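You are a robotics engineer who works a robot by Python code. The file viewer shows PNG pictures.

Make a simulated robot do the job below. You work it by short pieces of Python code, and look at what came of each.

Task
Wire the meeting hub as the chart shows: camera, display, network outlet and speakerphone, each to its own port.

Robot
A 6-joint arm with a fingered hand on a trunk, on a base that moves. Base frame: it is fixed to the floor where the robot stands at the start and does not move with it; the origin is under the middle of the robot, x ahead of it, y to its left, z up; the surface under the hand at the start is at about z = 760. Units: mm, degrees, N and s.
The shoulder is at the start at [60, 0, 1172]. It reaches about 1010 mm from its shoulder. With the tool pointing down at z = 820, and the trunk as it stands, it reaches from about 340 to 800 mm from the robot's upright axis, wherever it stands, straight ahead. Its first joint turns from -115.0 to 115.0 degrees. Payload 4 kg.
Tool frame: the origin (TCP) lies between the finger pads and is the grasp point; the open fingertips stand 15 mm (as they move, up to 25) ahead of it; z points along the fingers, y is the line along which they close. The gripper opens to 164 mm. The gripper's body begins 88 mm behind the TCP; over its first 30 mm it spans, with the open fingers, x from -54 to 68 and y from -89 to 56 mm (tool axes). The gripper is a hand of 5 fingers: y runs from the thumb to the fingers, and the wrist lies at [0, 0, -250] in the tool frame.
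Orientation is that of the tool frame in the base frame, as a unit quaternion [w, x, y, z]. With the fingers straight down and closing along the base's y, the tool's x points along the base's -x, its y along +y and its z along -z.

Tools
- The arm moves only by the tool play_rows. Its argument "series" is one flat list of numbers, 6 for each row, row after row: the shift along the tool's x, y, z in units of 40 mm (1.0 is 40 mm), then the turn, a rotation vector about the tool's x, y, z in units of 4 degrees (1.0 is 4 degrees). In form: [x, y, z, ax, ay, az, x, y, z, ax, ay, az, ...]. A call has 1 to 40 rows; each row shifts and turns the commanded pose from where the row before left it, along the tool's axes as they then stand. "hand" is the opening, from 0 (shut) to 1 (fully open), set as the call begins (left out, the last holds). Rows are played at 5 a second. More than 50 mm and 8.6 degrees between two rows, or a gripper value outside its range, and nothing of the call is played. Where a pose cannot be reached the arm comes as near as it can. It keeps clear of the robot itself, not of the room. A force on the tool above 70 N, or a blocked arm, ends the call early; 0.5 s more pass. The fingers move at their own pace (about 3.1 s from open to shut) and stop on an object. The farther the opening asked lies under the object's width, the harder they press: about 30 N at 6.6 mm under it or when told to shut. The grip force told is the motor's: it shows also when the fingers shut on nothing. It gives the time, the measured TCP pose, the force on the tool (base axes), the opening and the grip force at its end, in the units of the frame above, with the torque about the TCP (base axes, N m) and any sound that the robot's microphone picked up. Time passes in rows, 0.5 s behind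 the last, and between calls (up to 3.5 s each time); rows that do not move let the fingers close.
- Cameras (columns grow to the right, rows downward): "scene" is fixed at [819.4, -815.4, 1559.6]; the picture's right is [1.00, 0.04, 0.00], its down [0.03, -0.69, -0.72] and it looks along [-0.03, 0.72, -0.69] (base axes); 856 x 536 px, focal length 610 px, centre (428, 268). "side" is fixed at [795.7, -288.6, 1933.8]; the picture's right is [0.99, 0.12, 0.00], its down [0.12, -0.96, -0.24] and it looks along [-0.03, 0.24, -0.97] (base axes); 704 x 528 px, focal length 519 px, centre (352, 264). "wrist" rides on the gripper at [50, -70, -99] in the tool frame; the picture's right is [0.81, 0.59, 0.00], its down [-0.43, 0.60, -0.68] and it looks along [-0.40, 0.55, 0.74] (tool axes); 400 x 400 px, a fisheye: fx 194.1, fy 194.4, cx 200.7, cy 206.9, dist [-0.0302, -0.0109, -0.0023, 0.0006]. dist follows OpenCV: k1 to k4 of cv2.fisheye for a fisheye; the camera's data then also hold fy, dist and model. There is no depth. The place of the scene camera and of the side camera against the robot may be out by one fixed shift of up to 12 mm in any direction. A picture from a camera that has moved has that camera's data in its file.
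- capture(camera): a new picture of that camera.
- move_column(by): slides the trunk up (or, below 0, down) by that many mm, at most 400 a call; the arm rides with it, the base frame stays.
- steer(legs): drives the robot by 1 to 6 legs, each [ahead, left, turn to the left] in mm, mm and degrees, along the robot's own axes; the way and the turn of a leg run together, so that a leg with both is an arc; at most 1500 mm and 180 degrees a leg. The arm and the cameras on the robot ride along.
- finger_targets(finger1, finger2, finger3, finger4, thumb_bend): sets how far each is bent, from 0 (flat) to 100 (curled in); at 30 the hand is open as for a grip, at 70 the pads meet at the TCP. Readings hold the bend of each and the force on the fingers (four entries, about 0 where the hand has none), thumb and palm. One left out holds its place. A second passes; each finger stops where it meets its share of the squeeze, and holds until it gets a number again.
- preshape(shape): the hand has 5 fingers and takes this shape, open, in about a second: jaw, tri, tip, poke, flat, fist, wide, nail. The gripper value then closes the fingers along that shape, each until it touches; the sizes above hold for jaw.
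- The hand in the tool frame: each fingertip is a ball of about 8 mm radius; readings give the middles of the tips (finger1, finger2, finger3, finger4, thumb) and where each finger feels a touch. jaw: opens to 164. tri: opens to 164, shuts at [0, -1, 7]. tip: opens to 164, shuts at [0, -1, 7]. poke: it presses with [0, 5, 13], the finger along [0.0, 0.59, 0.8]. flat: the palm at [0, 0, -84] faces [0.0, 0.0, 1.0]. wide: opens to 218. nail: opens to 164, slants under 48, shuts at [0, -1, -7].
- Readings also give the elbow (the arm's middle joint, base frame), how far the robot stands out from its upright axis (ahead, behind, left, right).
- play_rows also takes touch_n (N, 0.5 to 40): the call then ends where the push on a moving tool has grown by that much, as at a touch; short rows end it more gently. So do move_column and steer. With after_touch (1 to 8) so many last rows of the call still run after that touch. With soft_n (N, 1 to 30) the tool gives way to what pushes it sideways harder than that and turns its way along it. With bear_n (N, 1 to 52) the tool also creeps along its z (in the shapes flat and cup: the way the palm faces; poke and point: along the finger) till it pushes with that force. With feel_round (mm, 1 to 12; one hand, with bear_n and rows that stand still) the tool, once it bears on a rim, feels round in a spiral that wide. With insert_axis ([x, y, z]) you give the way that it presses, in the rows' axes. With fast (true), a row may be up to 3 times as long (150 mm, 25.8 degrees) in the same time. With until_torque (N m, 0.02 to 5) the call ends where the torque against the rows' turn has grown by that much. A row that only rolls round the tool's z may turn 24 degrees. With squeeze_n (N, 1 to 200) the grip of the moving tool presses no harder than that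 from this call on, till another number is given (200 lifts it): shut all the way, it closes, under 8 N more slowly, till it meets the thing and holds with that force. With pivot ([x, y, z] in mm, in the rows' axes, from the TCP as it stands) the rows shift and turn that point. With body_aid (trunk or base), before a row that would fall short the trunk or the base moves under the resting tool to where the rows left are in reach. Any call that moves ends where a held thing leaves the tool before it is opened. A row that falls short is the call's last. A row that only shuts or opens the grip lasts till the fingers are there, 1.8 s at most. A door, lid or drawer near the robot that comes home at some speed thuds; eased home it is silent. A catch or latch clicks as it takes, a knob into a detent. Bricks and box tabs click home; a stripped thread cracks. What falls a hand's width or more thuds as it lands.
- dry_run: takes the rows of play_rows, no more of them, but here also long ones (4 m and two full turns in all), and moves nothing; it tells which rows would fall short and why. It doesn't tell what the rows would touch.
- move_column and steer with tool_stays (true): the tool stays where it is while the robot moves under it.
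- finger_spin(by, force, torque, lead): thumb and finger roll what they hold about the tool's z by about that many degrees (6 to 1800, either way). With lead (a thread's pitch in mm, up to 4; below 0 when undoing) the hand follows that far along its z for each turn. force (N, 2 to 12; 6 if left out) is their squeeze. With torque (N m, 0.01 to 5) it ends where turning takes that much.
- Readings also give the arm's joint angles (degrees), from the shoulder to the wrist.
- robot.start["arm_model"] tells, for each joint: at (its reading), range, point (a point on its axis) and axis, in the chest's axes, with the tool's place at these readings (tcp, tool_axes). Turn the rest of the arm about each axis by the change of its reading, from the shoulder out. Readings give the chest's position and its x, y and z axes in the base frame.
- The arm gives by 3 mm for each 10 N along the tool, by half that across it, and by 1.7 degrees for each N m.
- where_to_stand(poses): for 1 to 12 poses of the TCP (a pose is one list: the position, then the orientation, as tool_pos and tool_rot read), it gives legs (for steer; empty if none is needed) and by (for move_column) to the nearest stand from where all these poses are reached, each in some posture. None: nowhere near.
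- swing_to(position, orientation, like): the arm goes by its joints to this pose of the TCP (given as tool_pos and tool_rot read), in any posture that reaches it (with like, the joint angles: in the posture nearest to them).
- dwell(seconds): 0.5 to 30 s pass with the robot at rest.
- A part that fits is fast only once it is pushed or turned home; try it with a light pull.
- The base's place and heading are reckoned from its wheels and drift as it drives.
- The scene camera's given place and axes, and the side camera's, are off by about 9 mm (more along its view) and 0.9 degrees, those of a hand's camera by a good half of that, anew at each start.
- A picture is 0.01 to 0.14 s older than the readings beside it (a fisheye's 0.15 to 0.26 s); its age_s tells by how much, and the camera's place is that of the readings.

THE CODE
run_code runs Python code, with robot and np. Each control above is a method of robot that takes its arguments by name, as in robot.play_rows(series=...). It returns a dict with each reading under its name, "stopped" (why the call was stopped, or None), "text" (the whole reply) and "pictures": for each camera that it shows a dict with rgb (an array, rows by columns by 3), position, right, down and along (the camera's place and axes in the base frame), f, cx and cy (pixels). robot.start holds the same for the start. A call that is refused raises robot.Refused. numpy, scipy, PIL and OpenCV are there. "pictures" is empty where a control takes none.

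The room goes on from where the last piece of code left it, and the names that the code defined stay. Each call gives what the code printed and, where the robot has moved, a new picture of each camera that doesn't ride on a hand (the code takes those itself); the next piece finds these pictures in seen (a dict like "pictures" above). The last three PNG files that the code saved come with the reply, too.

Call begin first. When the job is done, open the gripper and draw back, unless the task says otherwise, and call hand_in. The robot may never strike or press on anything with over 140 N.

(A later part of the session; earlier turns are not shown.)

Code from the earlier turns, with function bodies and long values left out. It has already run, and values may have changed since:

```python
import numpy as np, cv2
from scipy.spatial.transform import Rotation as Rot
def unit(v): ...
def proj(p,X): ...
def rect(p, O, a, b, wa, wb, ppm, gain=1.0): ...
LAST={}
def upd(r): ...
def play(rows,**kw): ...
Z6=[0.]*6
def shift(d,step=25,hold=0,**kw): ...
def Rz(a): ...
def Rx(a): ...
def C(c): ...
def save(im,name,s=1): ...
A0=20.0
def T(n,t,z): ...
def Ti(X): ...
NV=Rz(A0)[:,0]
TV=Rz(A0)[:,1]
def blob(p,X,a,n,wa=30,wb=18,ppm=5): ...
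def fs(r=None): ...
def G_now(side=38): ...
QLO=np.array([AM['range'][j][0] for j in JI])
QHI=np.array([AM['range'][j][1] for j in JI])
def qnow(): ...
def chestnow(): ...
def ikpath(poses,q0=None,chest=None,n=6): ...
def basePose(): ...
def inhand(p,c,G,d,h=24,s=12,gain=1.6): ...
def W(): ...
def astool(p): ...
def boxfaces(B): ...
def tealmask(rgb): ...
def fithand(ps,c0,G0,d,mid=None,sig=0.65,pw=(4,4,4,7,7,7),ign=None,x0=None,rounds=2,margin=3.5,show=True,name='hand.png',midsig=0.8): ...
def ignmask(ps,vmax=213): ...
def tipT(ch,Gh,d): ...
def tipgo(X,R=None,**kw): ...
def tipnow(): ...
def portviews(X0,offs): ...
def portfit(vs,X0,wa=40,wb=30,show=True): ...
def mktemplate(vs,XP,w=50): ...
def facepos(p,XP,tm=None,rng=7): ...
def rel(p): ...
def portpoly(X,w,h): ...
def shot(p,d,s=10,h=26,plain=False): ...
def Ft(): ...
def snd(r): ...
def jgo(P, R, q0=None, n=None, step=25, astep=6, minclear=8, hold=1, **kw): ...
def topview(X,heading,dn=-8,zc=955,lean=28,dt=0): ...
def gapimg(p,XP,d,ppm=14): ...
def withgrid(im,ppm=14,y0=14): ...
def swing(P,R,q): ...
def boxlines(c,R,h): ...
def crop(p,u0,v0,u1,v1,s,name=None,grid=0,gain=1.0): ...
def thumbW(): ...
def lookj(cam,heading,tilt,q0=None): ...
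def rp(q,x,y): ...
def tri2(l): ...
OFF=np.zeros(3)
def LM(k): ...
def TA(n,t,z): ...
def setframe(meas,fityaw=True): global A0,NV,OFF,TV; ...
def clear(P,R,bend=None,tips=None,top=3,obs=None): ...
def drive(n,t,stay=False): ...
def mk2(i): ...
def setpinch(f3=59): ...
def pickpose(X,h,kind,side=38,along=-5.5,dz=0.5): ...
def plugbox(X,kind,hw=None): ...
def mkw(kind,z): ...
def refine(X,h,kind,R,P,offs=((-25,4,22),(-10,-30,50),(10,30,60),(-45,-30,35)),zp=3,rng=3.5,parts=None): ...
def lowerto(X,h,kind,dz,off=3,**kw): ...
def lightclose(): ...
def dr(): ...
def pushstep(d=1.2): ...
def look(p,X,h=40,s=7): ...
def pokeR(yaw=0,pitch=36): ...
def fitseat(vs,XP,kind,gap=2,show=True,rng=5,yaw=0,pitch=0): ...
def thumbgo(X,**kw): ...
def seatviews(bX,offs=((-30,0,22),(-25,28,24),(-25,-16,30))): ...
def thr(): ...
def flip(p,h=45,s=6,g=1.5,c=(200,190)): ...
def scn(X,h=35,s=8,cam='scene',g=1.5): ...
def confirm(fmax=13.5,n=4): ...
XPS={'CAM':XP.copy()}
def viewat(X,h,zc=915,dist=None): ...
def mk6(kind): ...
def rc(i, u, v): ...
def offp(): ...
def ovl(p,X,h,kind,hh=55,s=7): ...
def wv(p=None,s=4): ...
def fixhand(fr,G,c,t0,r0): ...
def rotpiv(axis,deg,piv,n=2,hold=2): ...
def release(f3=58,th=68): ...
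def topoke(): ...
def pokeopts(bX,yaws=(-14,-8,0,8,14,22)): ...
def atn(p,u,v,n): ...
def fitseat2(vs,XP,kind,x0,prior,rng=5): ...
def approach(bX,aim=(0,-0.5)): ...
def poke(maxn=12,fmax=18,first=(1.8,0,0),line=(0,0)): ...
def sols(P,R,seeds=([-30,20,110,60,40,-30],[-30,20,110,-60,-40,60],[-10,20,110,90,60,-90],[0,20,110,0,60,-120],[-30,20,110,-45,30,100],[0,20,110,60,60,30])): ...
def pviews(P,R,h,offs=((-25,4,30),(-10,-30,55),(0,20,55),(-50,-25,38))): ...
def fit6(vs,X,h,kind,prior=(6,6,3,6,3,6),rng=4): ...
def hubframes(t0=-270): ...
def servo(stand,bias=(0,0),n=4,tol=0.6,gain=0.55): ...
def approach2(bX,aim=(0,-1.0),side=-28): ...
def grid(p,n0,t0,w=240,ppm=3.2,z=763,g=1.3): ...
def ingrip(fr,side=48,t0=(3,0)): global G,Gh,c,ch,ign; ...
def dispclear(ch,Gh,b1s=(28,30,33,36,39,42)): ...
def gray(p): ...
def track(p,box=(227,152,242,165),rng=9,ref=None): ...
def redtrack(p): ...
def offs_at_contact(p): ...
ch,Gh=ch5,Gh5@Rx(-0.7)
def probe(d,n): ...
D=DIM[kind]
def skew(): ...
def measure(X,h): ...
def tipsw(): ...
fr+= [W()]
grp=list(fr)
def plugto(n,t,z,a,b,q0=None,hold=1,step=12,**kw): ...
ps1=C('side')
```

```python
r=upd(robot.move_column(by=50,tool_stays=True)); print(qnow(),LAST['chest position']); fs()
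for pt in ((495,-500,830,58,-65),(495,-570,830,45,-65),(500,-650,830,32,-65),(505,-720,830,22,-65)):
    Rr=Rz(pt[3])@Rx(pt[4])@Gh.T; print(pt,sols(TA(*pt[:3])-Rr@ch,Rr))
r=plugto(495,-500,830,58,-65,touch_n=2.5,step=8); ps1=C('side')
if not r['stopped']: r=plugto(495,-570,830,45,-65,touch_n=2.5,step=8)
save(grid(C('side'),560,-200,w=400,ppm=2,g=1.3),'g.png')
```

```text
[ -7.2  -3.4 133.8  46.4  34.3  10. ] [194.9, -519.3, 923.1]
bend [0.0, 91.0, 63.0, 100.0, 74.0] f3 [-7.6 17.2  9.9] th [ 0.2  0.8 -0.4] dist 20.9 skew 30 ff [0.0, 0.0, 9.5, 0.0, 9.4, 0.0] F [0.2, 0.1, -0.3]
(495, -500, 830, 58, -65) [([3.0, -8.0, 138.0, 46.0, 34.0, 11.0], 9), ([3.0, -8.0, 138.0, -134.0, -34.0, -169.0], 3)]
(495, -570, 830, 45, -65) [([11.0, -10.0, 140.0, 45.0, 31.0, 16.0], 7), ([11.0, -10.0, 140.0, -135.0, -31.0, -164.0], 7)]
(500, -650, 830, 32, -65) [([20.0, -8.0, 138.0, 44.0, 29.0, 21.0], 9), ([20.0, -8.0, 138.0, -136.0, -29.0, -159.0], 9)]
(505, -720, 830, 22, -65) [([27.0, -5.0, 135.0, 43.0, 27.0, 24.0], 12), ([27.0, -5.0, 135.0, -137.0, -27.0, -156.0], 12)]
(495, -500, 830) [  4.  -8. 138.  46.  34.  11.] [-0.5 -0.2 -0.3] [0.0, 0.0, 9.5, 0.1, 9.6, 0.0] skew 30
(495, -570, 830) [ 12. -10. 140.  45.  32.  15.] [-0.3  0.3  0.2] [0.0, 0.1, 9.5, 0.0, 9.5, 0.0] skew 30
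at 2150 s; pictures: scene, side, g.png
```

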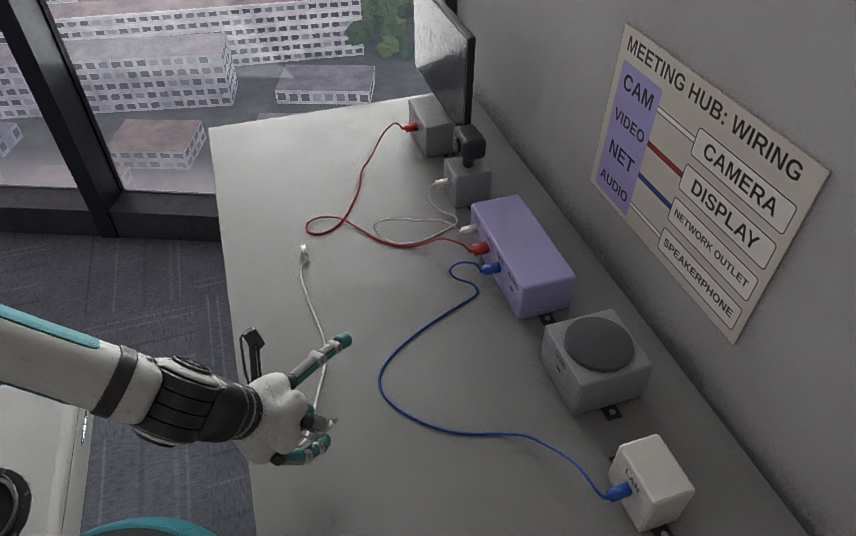

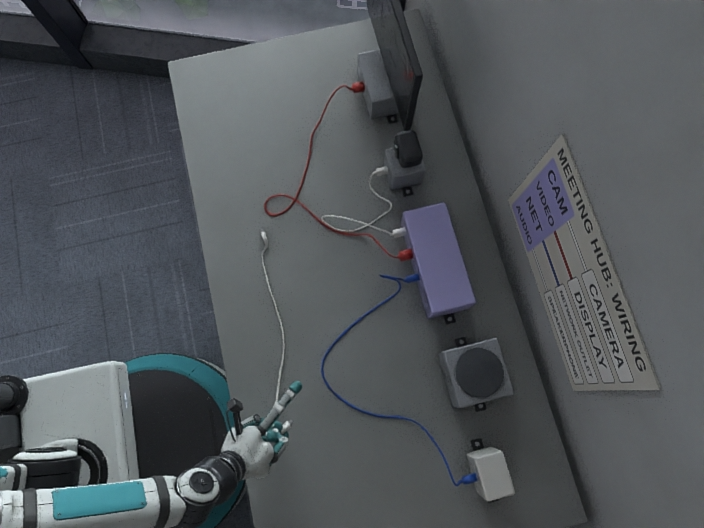

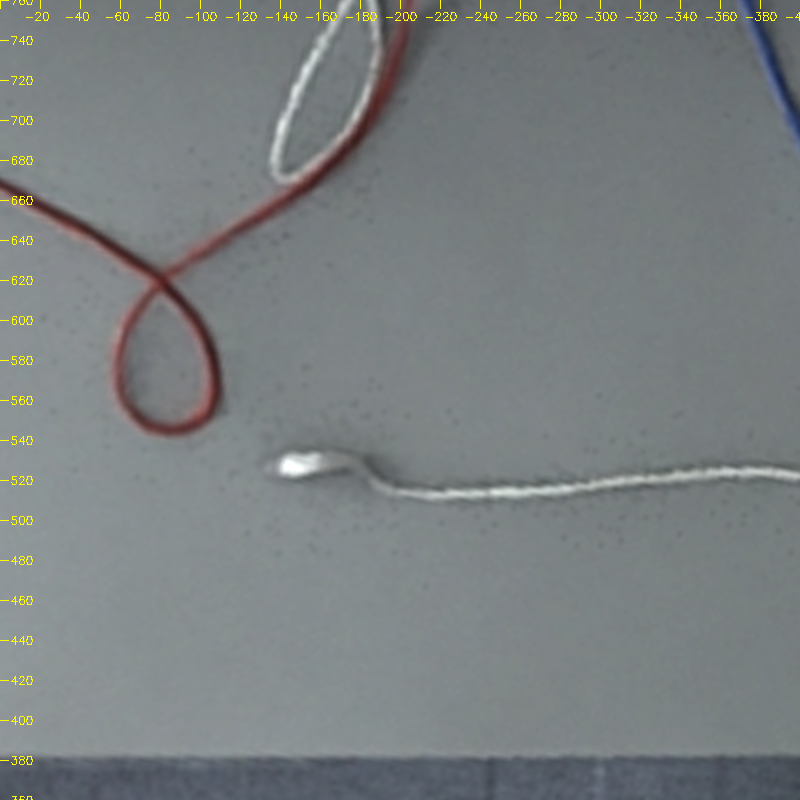

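```python
r=plugto(505,-650,830,32,-65,touch_n=2.5,step=8)
r=plugto(515,-715,830,22,-65,touch_n=2.5,step=8,hold=3); grp.append(W())
save(grid(C('side'),560,-350,w=400,ppm=2,g=1.3),'g.png')
for pt in ((590,-660,850,22,-45),(660,-610,860,21,-22),(720,-570,865,A0,0)):
    Rr=Rz(pt[3])@Rx(pt[4])@Gh.T; print(pt,sols(TA(*pt[:3])-Rr@ch,Rr),clear(TA(*pt[:3])-Rr@ch,Rr,top=1))
tp=tipT(ch,Gh,D); Ri=Rz(A0)@Gh.T
for nm in ('spk','AUDIO'):
    Pp=LM(nm)+T(8,0,-1)-Ri@tp; print(nm,sols(Pp,Ri),clear(Pp,Ri,top=6))
```

```text
(505, -650, 830) [ 20.  -7. 137.  44.  29.  20.] [-0.3 -0.4  0.4] [0.0, 0.1, 9.5, 0.0, 9.6, 0.1] skew 30
(515, -715, 830) [ 26.  -4. 134.  42.  27.  26.] [ 0.3  0.1 -0. ] [0.0, 0.0, 9.5, 0.0, 9.5, 0.0] skew 30
(590, -660, 850, 22, -45) [([23.0, 7.0, 120.0, 54.0, 41.0, 31.0], 25), ([23.0, 7.0, 120.0, -126.0, -41.0, -149.0], 23)] [('table', 'f3tip', 73.6)]
(660, -610, 860, 21, -22) [([22.0, 20.0, 109.0, 70.0, 55.0, 33.0], 26), ([22.0, 20.0, 109.0, -110.0, -55.0, -147.0], 25)] [('table', 'f3mid', 78.6)]
(720, -570, 865, 20.754976766599054, 0) [([20.0, 34.0, 98.0, 85.0, 68.0, 37.0], 13), ([20.0, 34.0, 98.0, -95.0, -67.0, -143.0], 14)] [('table', 'f3prox', 67.3)]
spk [([16.0, 55.0, 70.0, 84.0, 65.0, 45.0], 16), ([16.0, 55.0, 69.0, -96.0, -65.0, -135.0], 16)] [('table', 'f3prox', 6.0), ('table', 'f3mid', 6.0), ('spk', 'f5tip', 12.8), ('spk', 'f3tip', 13.1), ('table', 'f3tip', 13.7), ('spk', 'f2prox', 15.5)]
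AUDIO [([0.0, 51.0, 79.0, 96.0, 53.0, 40.0], 28), ([0.0, 51.0, 79.0, -84.0, -53.0, -140.0], 28)] [('table', 'f3prox', 6.0), ('table', 'f3mid', 6.0), ('hub', 'f5tip', 12.8), ('hub', 'f3tip', 13.1), ('table', 'f3tip', 13.7), ('hub', 'f5mid', 21.4)]
at 2158 s; pictures: scene, side, g.png
```

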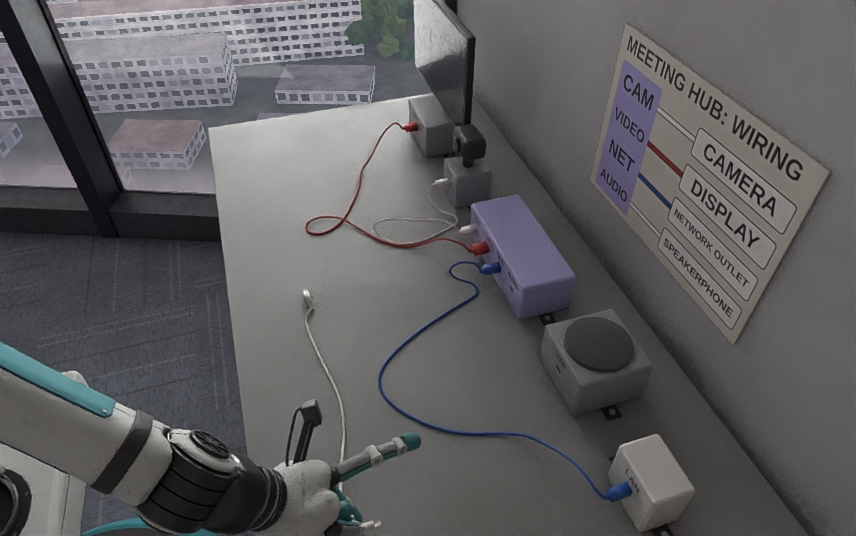

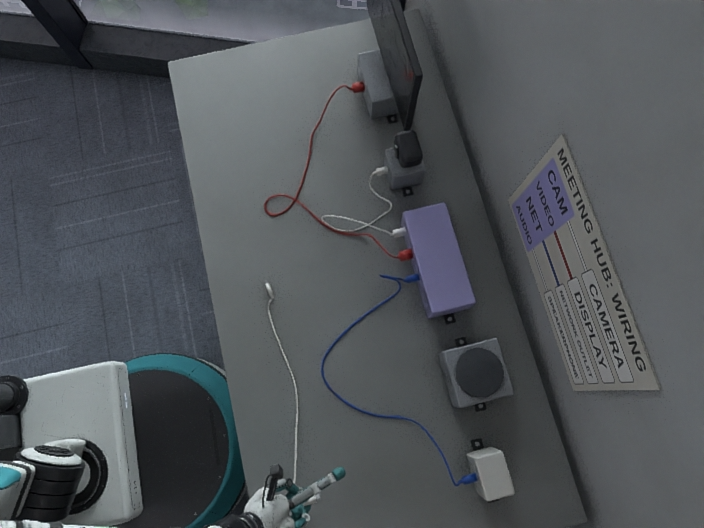

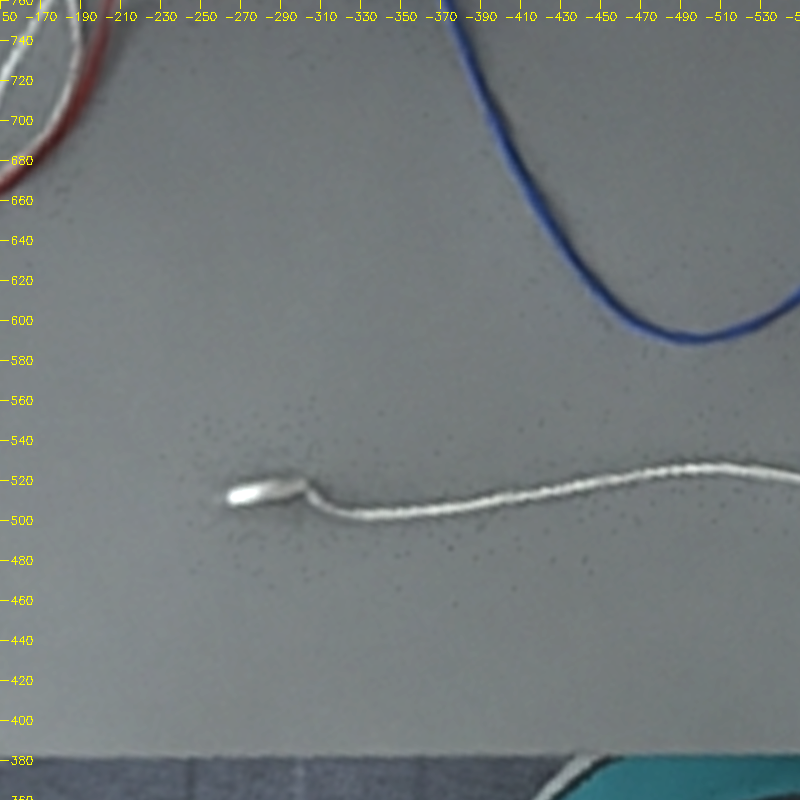

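```python
g2=[]
for pt in ((580,-640,850,22,-45),(650,-540,860,21,-22),(720,-440,875,A0,0)):
    plugto(*pt,hold=4); g2.append(W())
r=upd(robot.move_column(by=-50,tool_stays=True)); print(qnow(),LAST['chest position']); fs()
ign=ignmask(grp[2:]+g2); c,G=G_now(side=42)
ch,Gh,xh=fithand([grp[3],g2[0],g2[1],g2[2]],ch,Gh,D,mid=c,ign=ign); print(G.T@(ch-c),np.degrees(Rot.from_matrix(G.T@Gh).as_rotvec()))
tp=tipT(ch,Gh,D); Ri=Rz(A0)@Gh.T
```

```text
(580, -640, 850) [ 22.   5. 124.  55.  40.  31.] [ 0.1 -0.2  0. ] [0.1, 0.0, 9.6, 0.0, 9.4, 0.0] skew 30
(650, -540, 860) [ 15.  16. 115.  74.  49.  34.] [-0.   0.3 -0.1] [0.0, 0.1, 9.7, 0.0, 9.5, 0.0] skew 31
(720, -440, 875) [  7.  28. 105.  95.  58.  35.] [ 0.  -0.  -0.3] [0.0, 0.1, 9.6, 0.1, 9.3, 0.0] skew 31
[  7.2  23.7 103.9  90.9  57.5  41.9] [195.7, -519.3, 873.2]
bend [0.0, 91.0, 63.0, 100.0, 75.0] f3 [-7.6 17.2  9.9] th [ 0.4  1.3 -1. ] dist 20.9 skew 31 ff [0.0, 0.0, 9.6, 0.0, 9.6, 0.0] F [-0.8, 0.1, -0.5]
x [ 1.03  1.21 -1.59  1.7   1.   -0.58] sd [0.13 0.25 0.38 0.85 0.65 0.39] cost 879.5 854
[ 7.69  3.92 -2.09] [-15.16   0.6   -1.88]
at 2169 s; pictures: scene, side, hand.png
```

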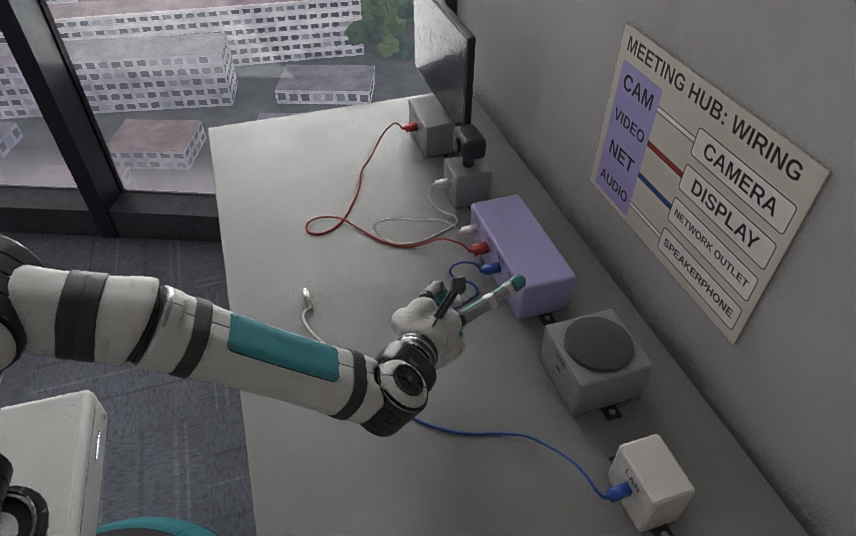

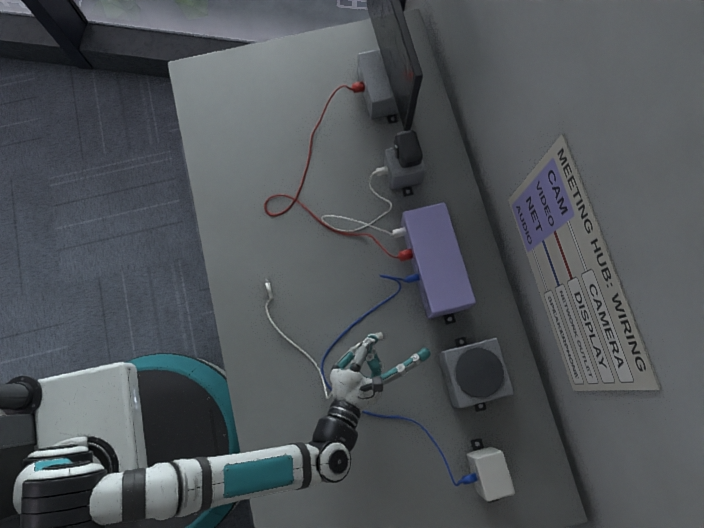

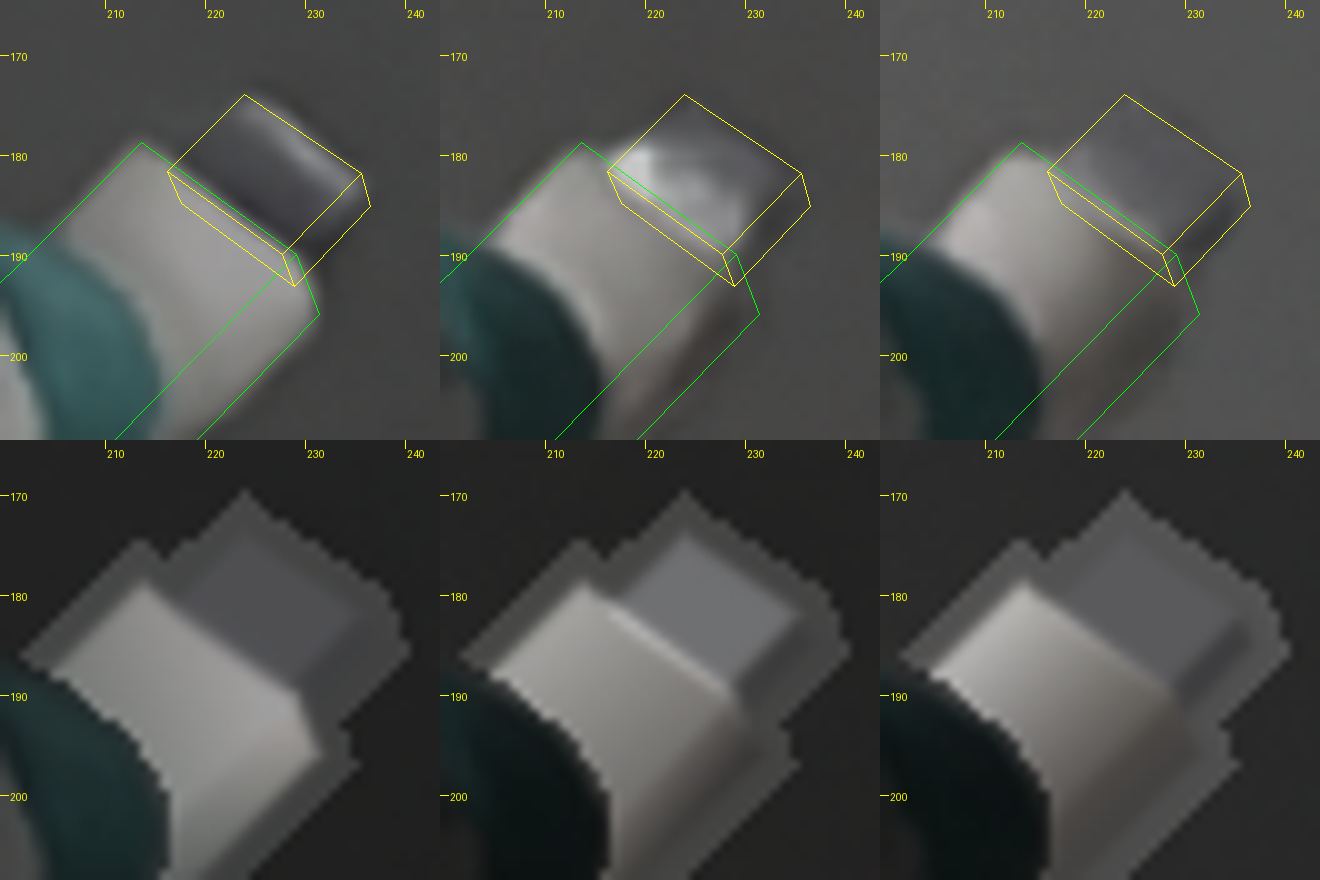

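```python
tch=[]
g3=hubframes(-350)
for i in range(4):
    play([Z6]); tch.append([LAST['touch'][2],LAST['touch'][4]])
tm=np.mean(tch,0); print(tm,'axis',unit(tm[1]-tm[0]).round(2),np.linalg.norm(tm[1]-tm[0]),'Gh z',Gh[:,2].round(2))
cm=tm.mean(0)*0.5+c*0.5
res=[]
for frs in ([g3[0],g3[1],g3[2],g3[3]],[grp[3],g2[0],g3[0],g3[2]],[grp[0],grp[1],grp[2],grp[3]]):
    c1,G1,xh=fithand(frs,ch,Gh,D,mid=cm,ign=ign,name='hand%d.png'%len(res)); res.append(np.r_[G.T@(c1-c),np.degrees(Rot.from_matrix(G.T@G1).as_rotvec())]); print(res[-1].round(1))
```

```text
bend [0.0, 91.0, 63.0, 100.0, 75.0] f3 [-7.6 17.2  9.9] th [ 0.4  1.3 -1. ] dist 20.9 skew 31 ff [0.0, 0.0, 9.6, 0.1, 9.4, 0.0] F [-0.05, -0.04, -0.14]
[[-5.62 12.07  9.38]
 [-4.17  3.75  7.12]] axis [ 0.17 -0.95 -0.26] 8.74474842405429 Gh z [ 0.27 -0.9  -0.33]
x [-0.32 -1.83  1.75  4.08  4.55  4.62] sd [0.16 0.26 0.44 1.03 1.07 0.6 ] cost 251.3 870
[  7.3   2.6   0.1 -11.    5.7   2.1]
x [-0.06 -0.24  0.4   0.74 -0.45 -0.57] sd [0.13 0.24 0.4  0.88 0.64 0.37] cost 726.2 869
[  7.6   3.8  -1.6 -14.4   0.1  -2.4]
x [-0.24 -0.29 -0.06  0.28 -1.69  0.75] sd [0.12 0.21 0.38 0.49 0.45 0.25] cost 930.7 863
[  7.4   3.6  -2.1 -14.9  -1.   -0.9]
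at 2176 s; pictures: scene, side, hand0.png, hand1.png, hand2.png
```

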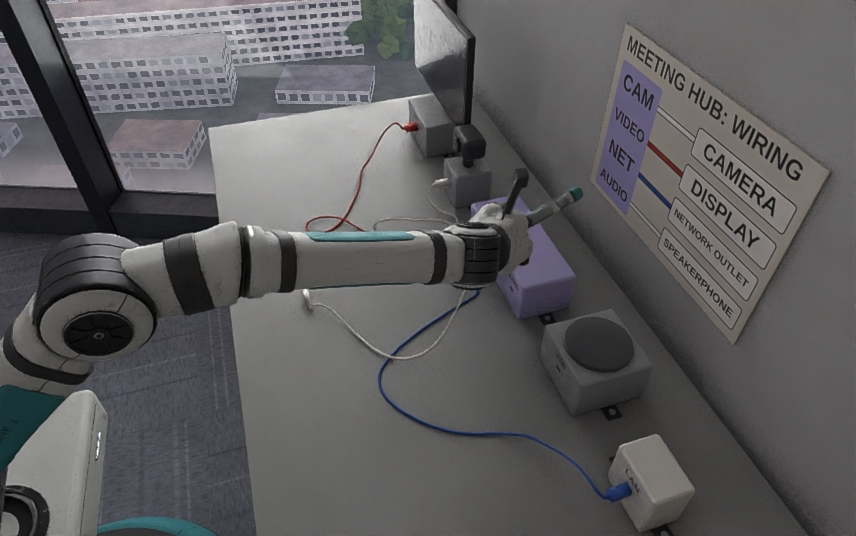

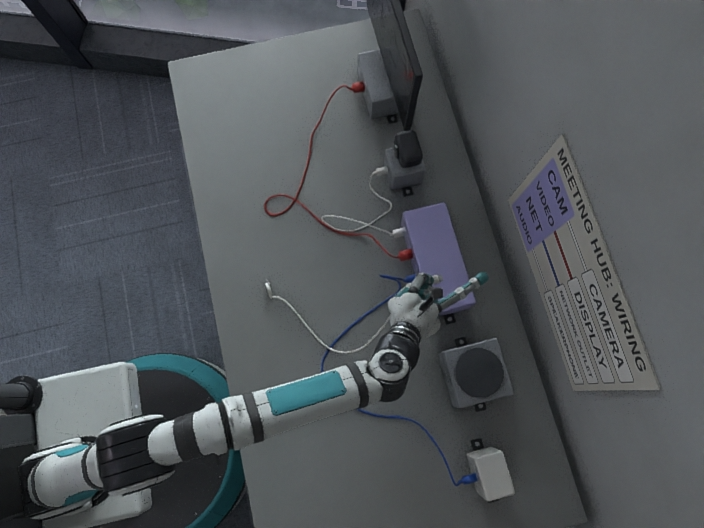

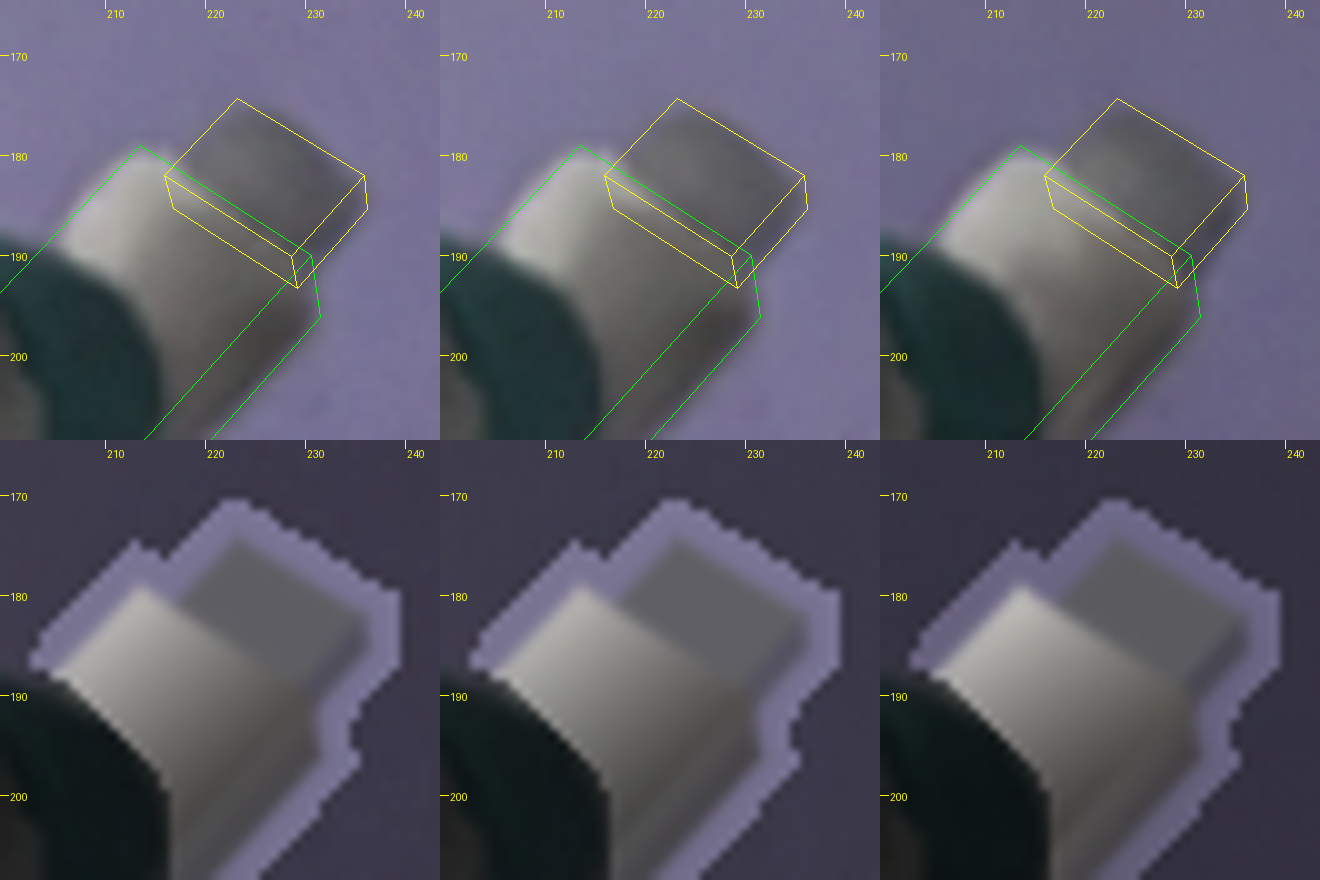

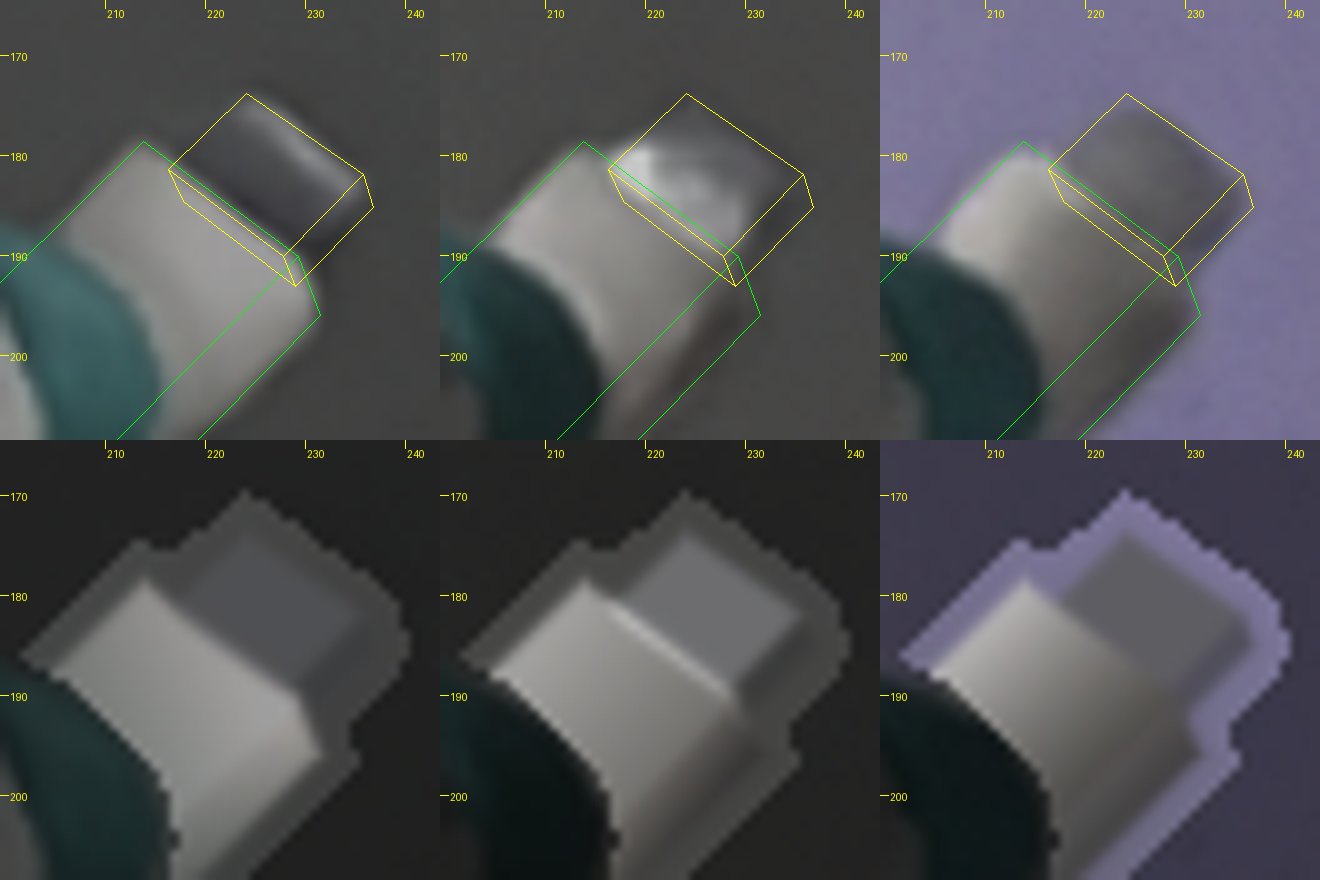

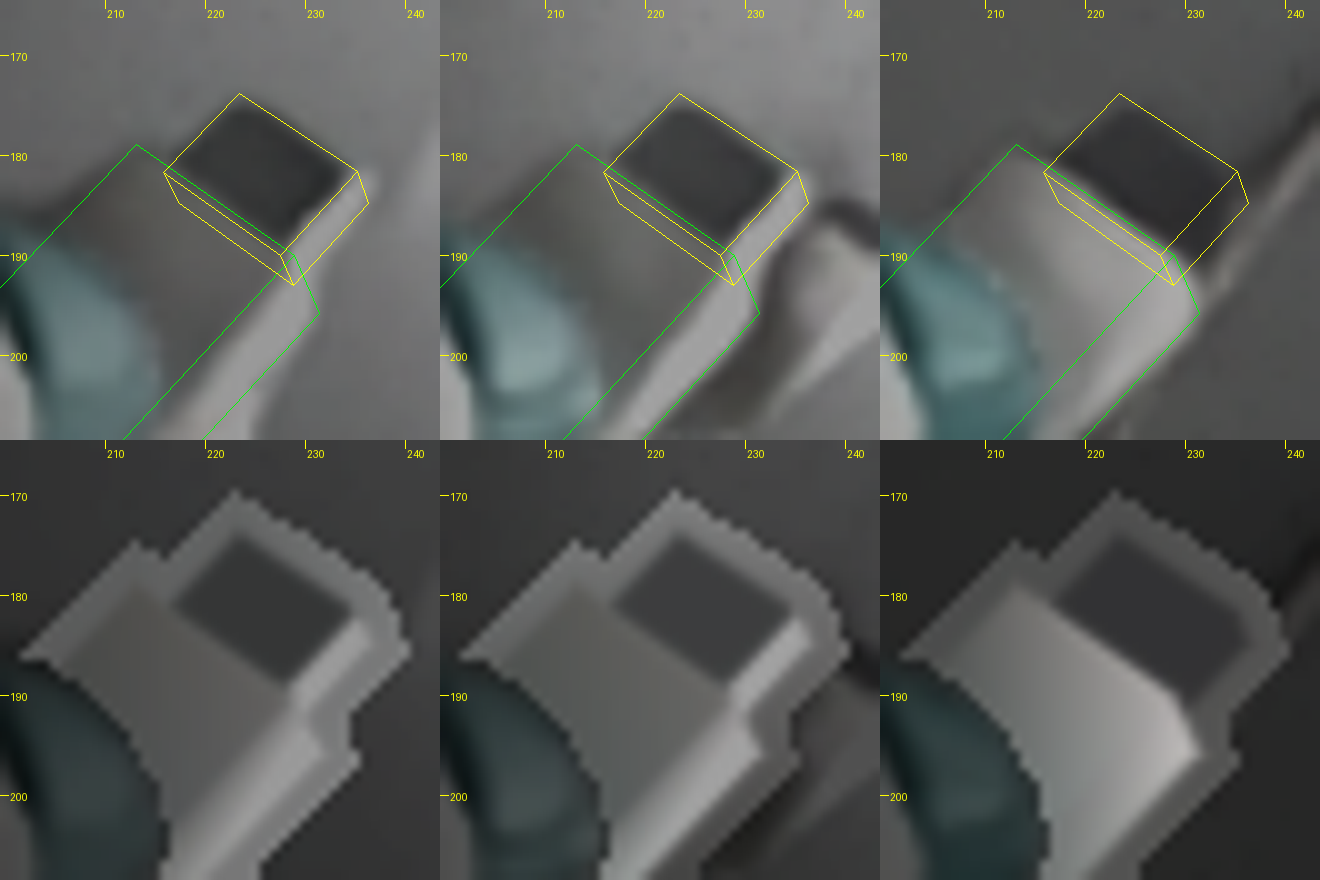

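```python
c_=c.copy(); c=cm
G0=G@Rot.from_rotvec(np.radians((-14,0.5,-1))).as_matrix(); c0=c_+G@np.array([7.4,3.4,-1.0])
ch,Gh,xh=fithand([grp[3],g2[0],g3[0],g3[2]],c0,G0,D,mid=cm,ign=ign,pw=(4,4,0.05,0.1,0.1,7)); print(G.T@(ch-c_),np.degrees(Rot.from_matrix(G.T@Gh).as_rotvec()))
tp=tipT(ch,Gh,D); Ri=Rz(A0)@Gh.T
X0=LM('AUDIO'); X0[2]=804
tipgo(X0+T(-60,0,85),step=12,hold=1,check=False)
offs=[(-55,5,48),(-55,22,32),(-68,-5,18),(-45,-35,20),(-70,-25,30),(-42,5,30)]
for o in offs: print(o,clear(X0+T(*o)-Ri@tp,Ri,top=2))
assert all(clear(X0+T(*o)-Ri@tp,Ri,top=1)[0][2]>10 for o in offs)
vs=portviews(X0,offs); fs()
save(np.hstack([rect(p,X0+[0,0,5],-TV,[0,0,-1],70,60,4,2.0) for p in vs]),'port2.png')
```

```text
x [ 0.01  0.24 -0.01 -0.01  0.01 -1.39] sd [0.04 0.06 0.05 0.1  0.1  0.24] cost 741.7 870
[ 7.42  3.63 -1.07] [-14.01   0.34  -2.38]
(-55, 5, 48) [('table', 'f3prox', 56.2), ('table', 'f3mid', 56.2)]
(-55, 22, 32) [('table', 'f3prox', 40.2), ('table', 'f3mid', 40.2)]
(-68, -5, 18) [('table', 'f3prox', 26.2), ('table', 'f3mid', 26.2)]
(-45, -35, 20) [('table', 'f3prox', 28.2), ('table', 'f3mid', 28.2)]
(-70, -25, 30) [('table', 'f3prox', 38.2), ('table', 'f3mid', 38.2)]
(-42, 5, 30) [('table', 'f3prox', 38.2), ('table', 'f3mid', 38.2)]
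bend [0.0, 91.0, 63.0, 100.0, 75.0] f3 [-7.6 17.2  9.9] th [ 0.4  1.3 -1. ] dist 20.9 skew 31 ff [0.1, 0.1, 9.6, 0.1, 9.4, 0.1] F [-0.03, -0.23, -0.13]
at 2186 s; pictures: scene, side, hand.png, port2.png
```

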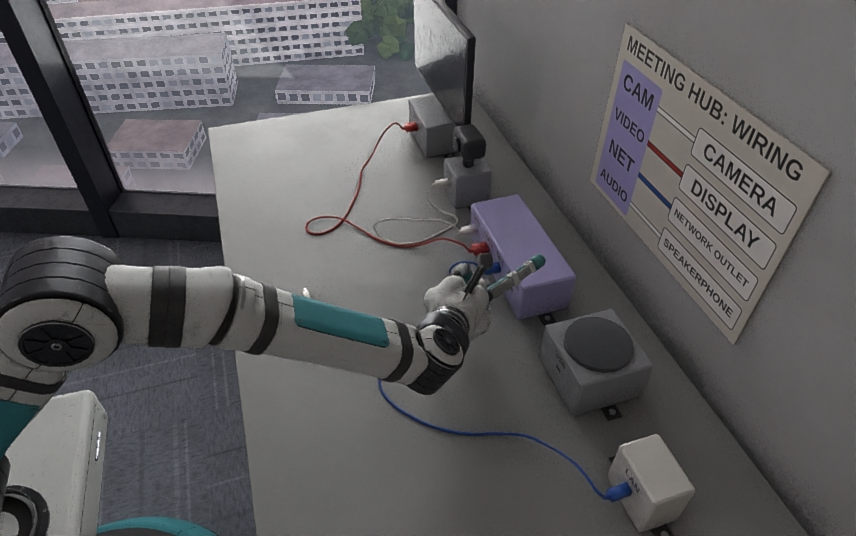

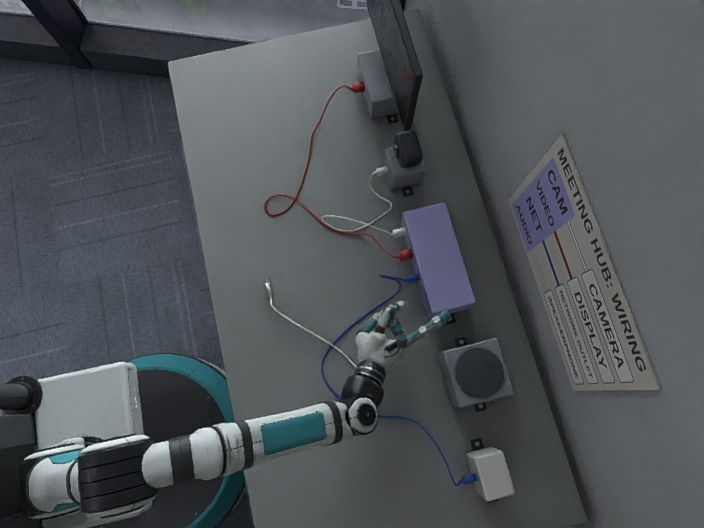

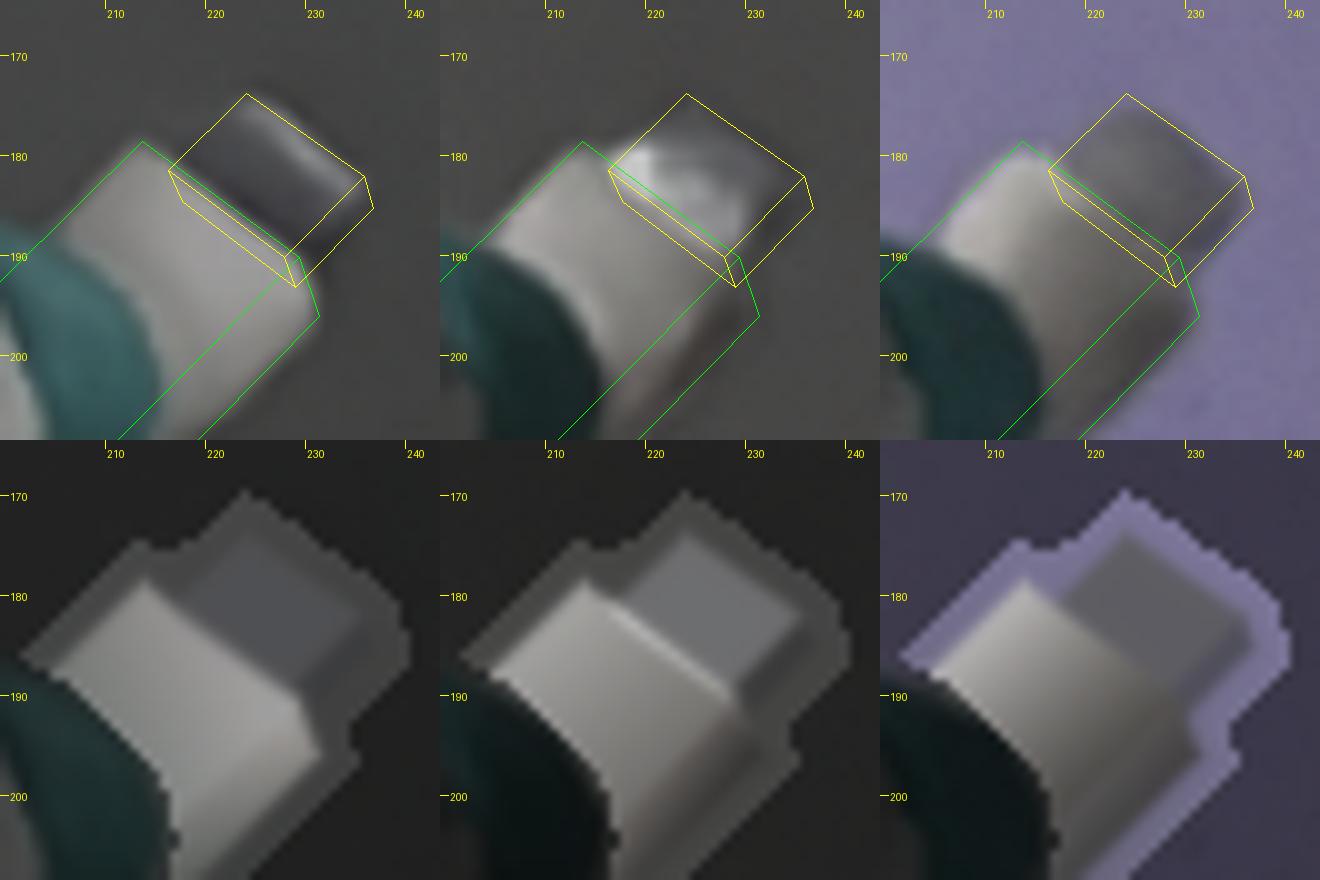

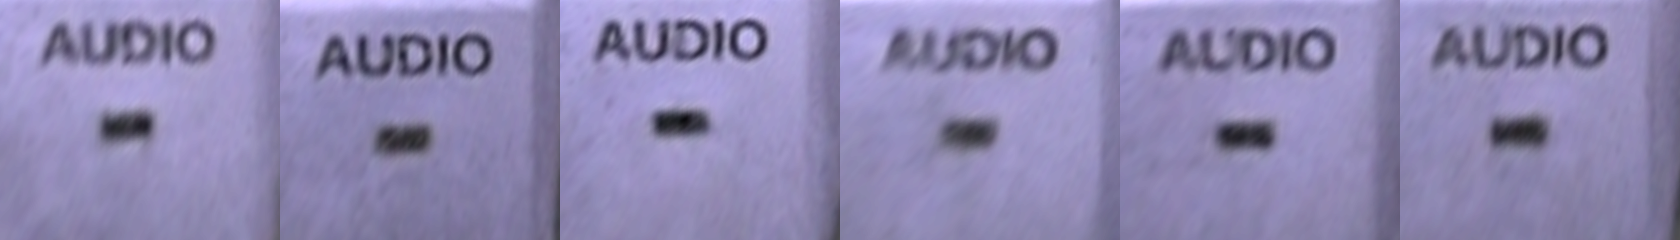

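```python
XP=portfit(vs,X0,30,20); print(Ti(XP)-OFF)
vs+=portviews(XP,[(-30,-12,12),(-25,0,5)])
XP=portfit(vs,XP,30,20); print(Ti(XP)-OFF)
save(np.hstack([rect(p,XP+[0,0,5],-TV,[0,0,-1],70,60,4,2.0) for p in vs[2:]]),'port2.png')
p=vs[2]; save(np.hstack([rect(q,XP+TV*70+[0,0,5],-TV,[0,0,-1],240,80,3.5,1.8) for q in (vs[1],vs[4])]),'face.png'); print(basePose())
```

```text
port [ 852.37 -379.09  804.4 ] 6 [[-0.7, 0.2], [0.0, -1.3], [0.8, 2.2], [-0.7, -0.7], [-0.2, -0.6], [0.9, 0.4]]
[ 854.03 -382.13  804.4 ]
port [ 852.17 -379.24  804.54] 8 [[-0.7, 0.3], [0.0, -1.2], [0.8, 2.3], [-0.8, -0.6], [-0.2, -0.6], [0.9, 0.5], [-0.6, 0.0], [0.7, -0.8]]
[ 853.82 -382.28  804.54]
(array([ 194.5, -522. ,    0. ]), 19.0)
at 2189 s; pictures: scene, side, port2.png, face.png
```

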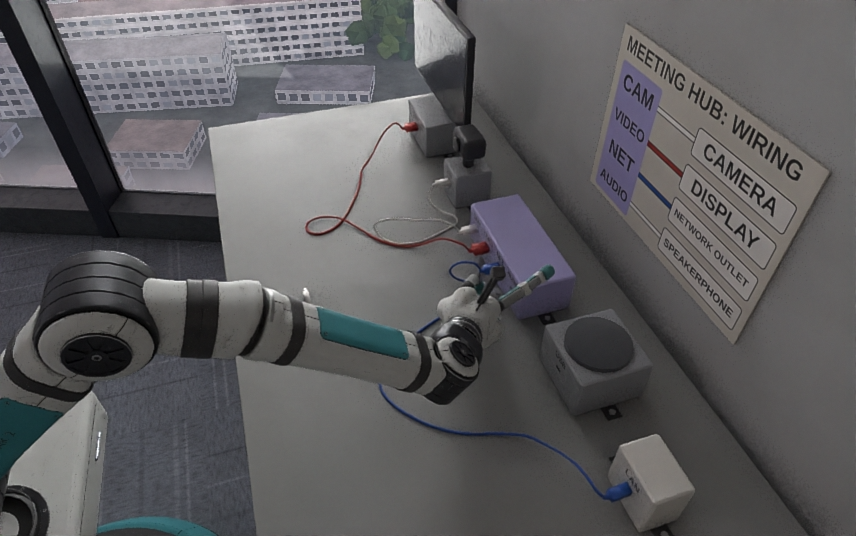

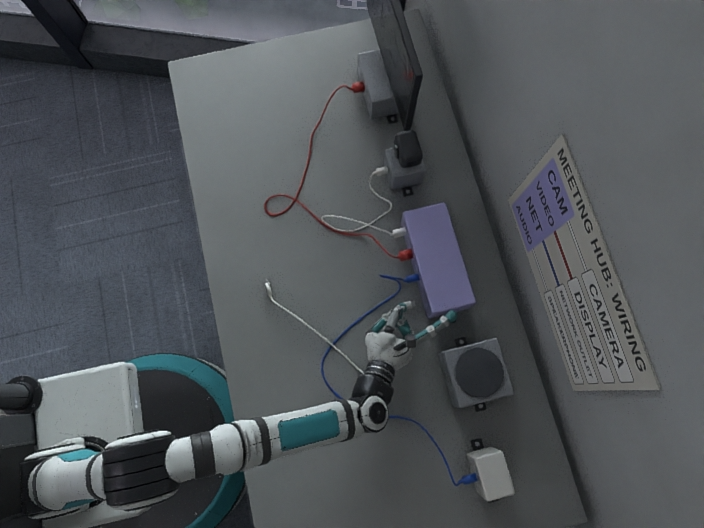

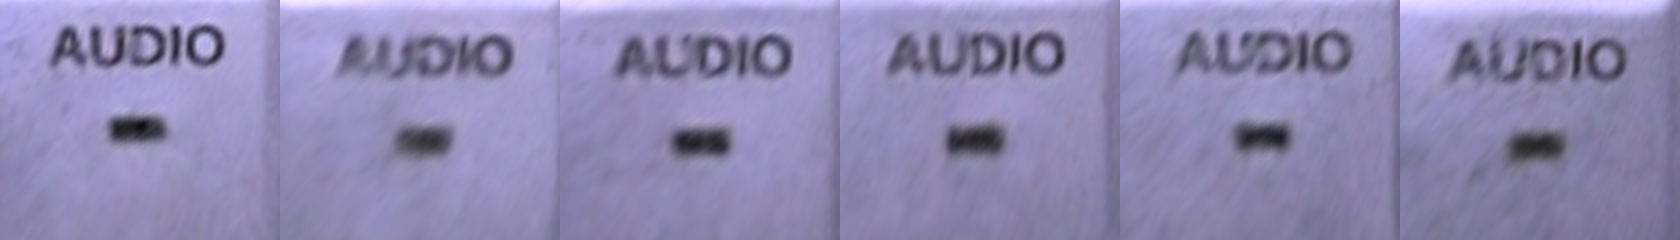

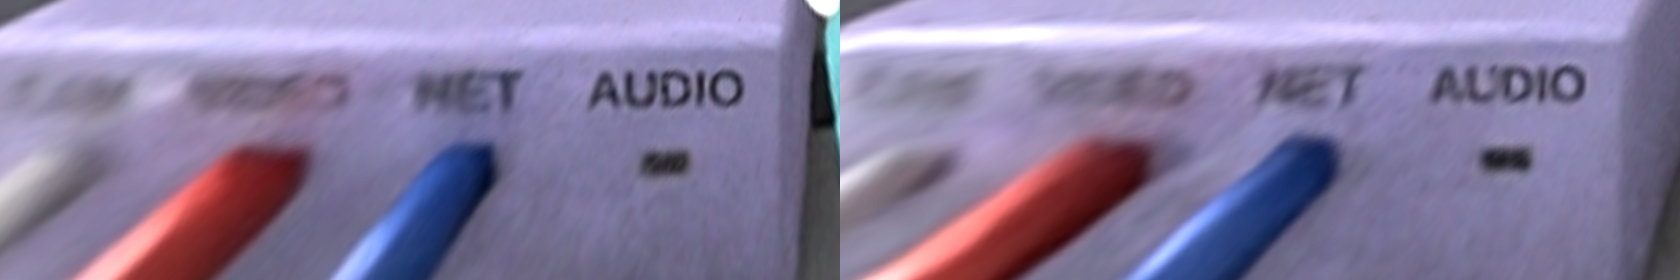

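```python
setframe({'AUDIO':XP}); XPS['AUDIO']=XP.copy()
TM=mktemplate(vs,XP,44)
tipgo(XP+T(-12,0,0),step=4,hold=3,check=False,touch_n=3); print(dr(),Ft().round(1)); fs()
p=servo(12,n=3); print(dr()); im1=shot(p,D)
r=shift(T(6,0,0),step=2,hold=3,touch_n=2.5); print(r['stopped'],dr(),Ft().round(1),LAST['finger forces'])
p=servo(6,n=3); print(dr())
fr=[p,W(),W()]; av=dict(p); av['rgb']=np.mean([q['rgb'] for q in fr],0).astype(np.uint8)
save(np.hstack([im1,shot(av,D),shot(av,D,plain=True)]),'shot.png')
b=blob(av,XP,-TV,NV,26,14); print('slit',proj(av,b),'tip',proj(av,av['P']+av['R']@tp))
for d in (NV,TV,np.array([0,0,1.])): print(proj(av,b-d)-proj(av,b))
```

```text
A0 20.75 OFF [-0.83  7.76] res [[0.0, 0.0]]
[-12.3   0.2   0.4] [ 0.1 -0.1 -0.4]
bend [0.0, 91.0, 63.0, 100.0, 75.0] f3 [-7.6 17.2  9.9] th [ 0.4  1.3 -1. ] dist 20.9 skew 31 ff [0.1, 0.0, 9.5, 0.0, 9.5, 0.0] F [0.16, -0.01, -0.35]
  rel [-12.05   0.33   1.41] 0.95
  rel [-12.36  -0.15   2.05] 0.95
  rel [-12.3   -1.21   0.3 ] 0.95
[-13.6  -0.4  -1.1]
None [-7.3 -1.3 -2.3] [ 0.5  0.3 -0.2] [0.0, 0.0, 9.6, 0.0, 9.5, 0.0]
  rel [-6.14 -0.34 -2.08] 0.90
  rel [-8.23 -2.39  3.56] 0.86
  rel [-4.87  1.75 -1.87] 0.88
[-5.8  2.  -1.8]
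slit [236.38 175.23] tip [230.48 179.53]
[-0.89  0.9 ]
[1.   0.68]
[0.2  0.75]
at 2195 s; pictures: scene, side, shot.png
```

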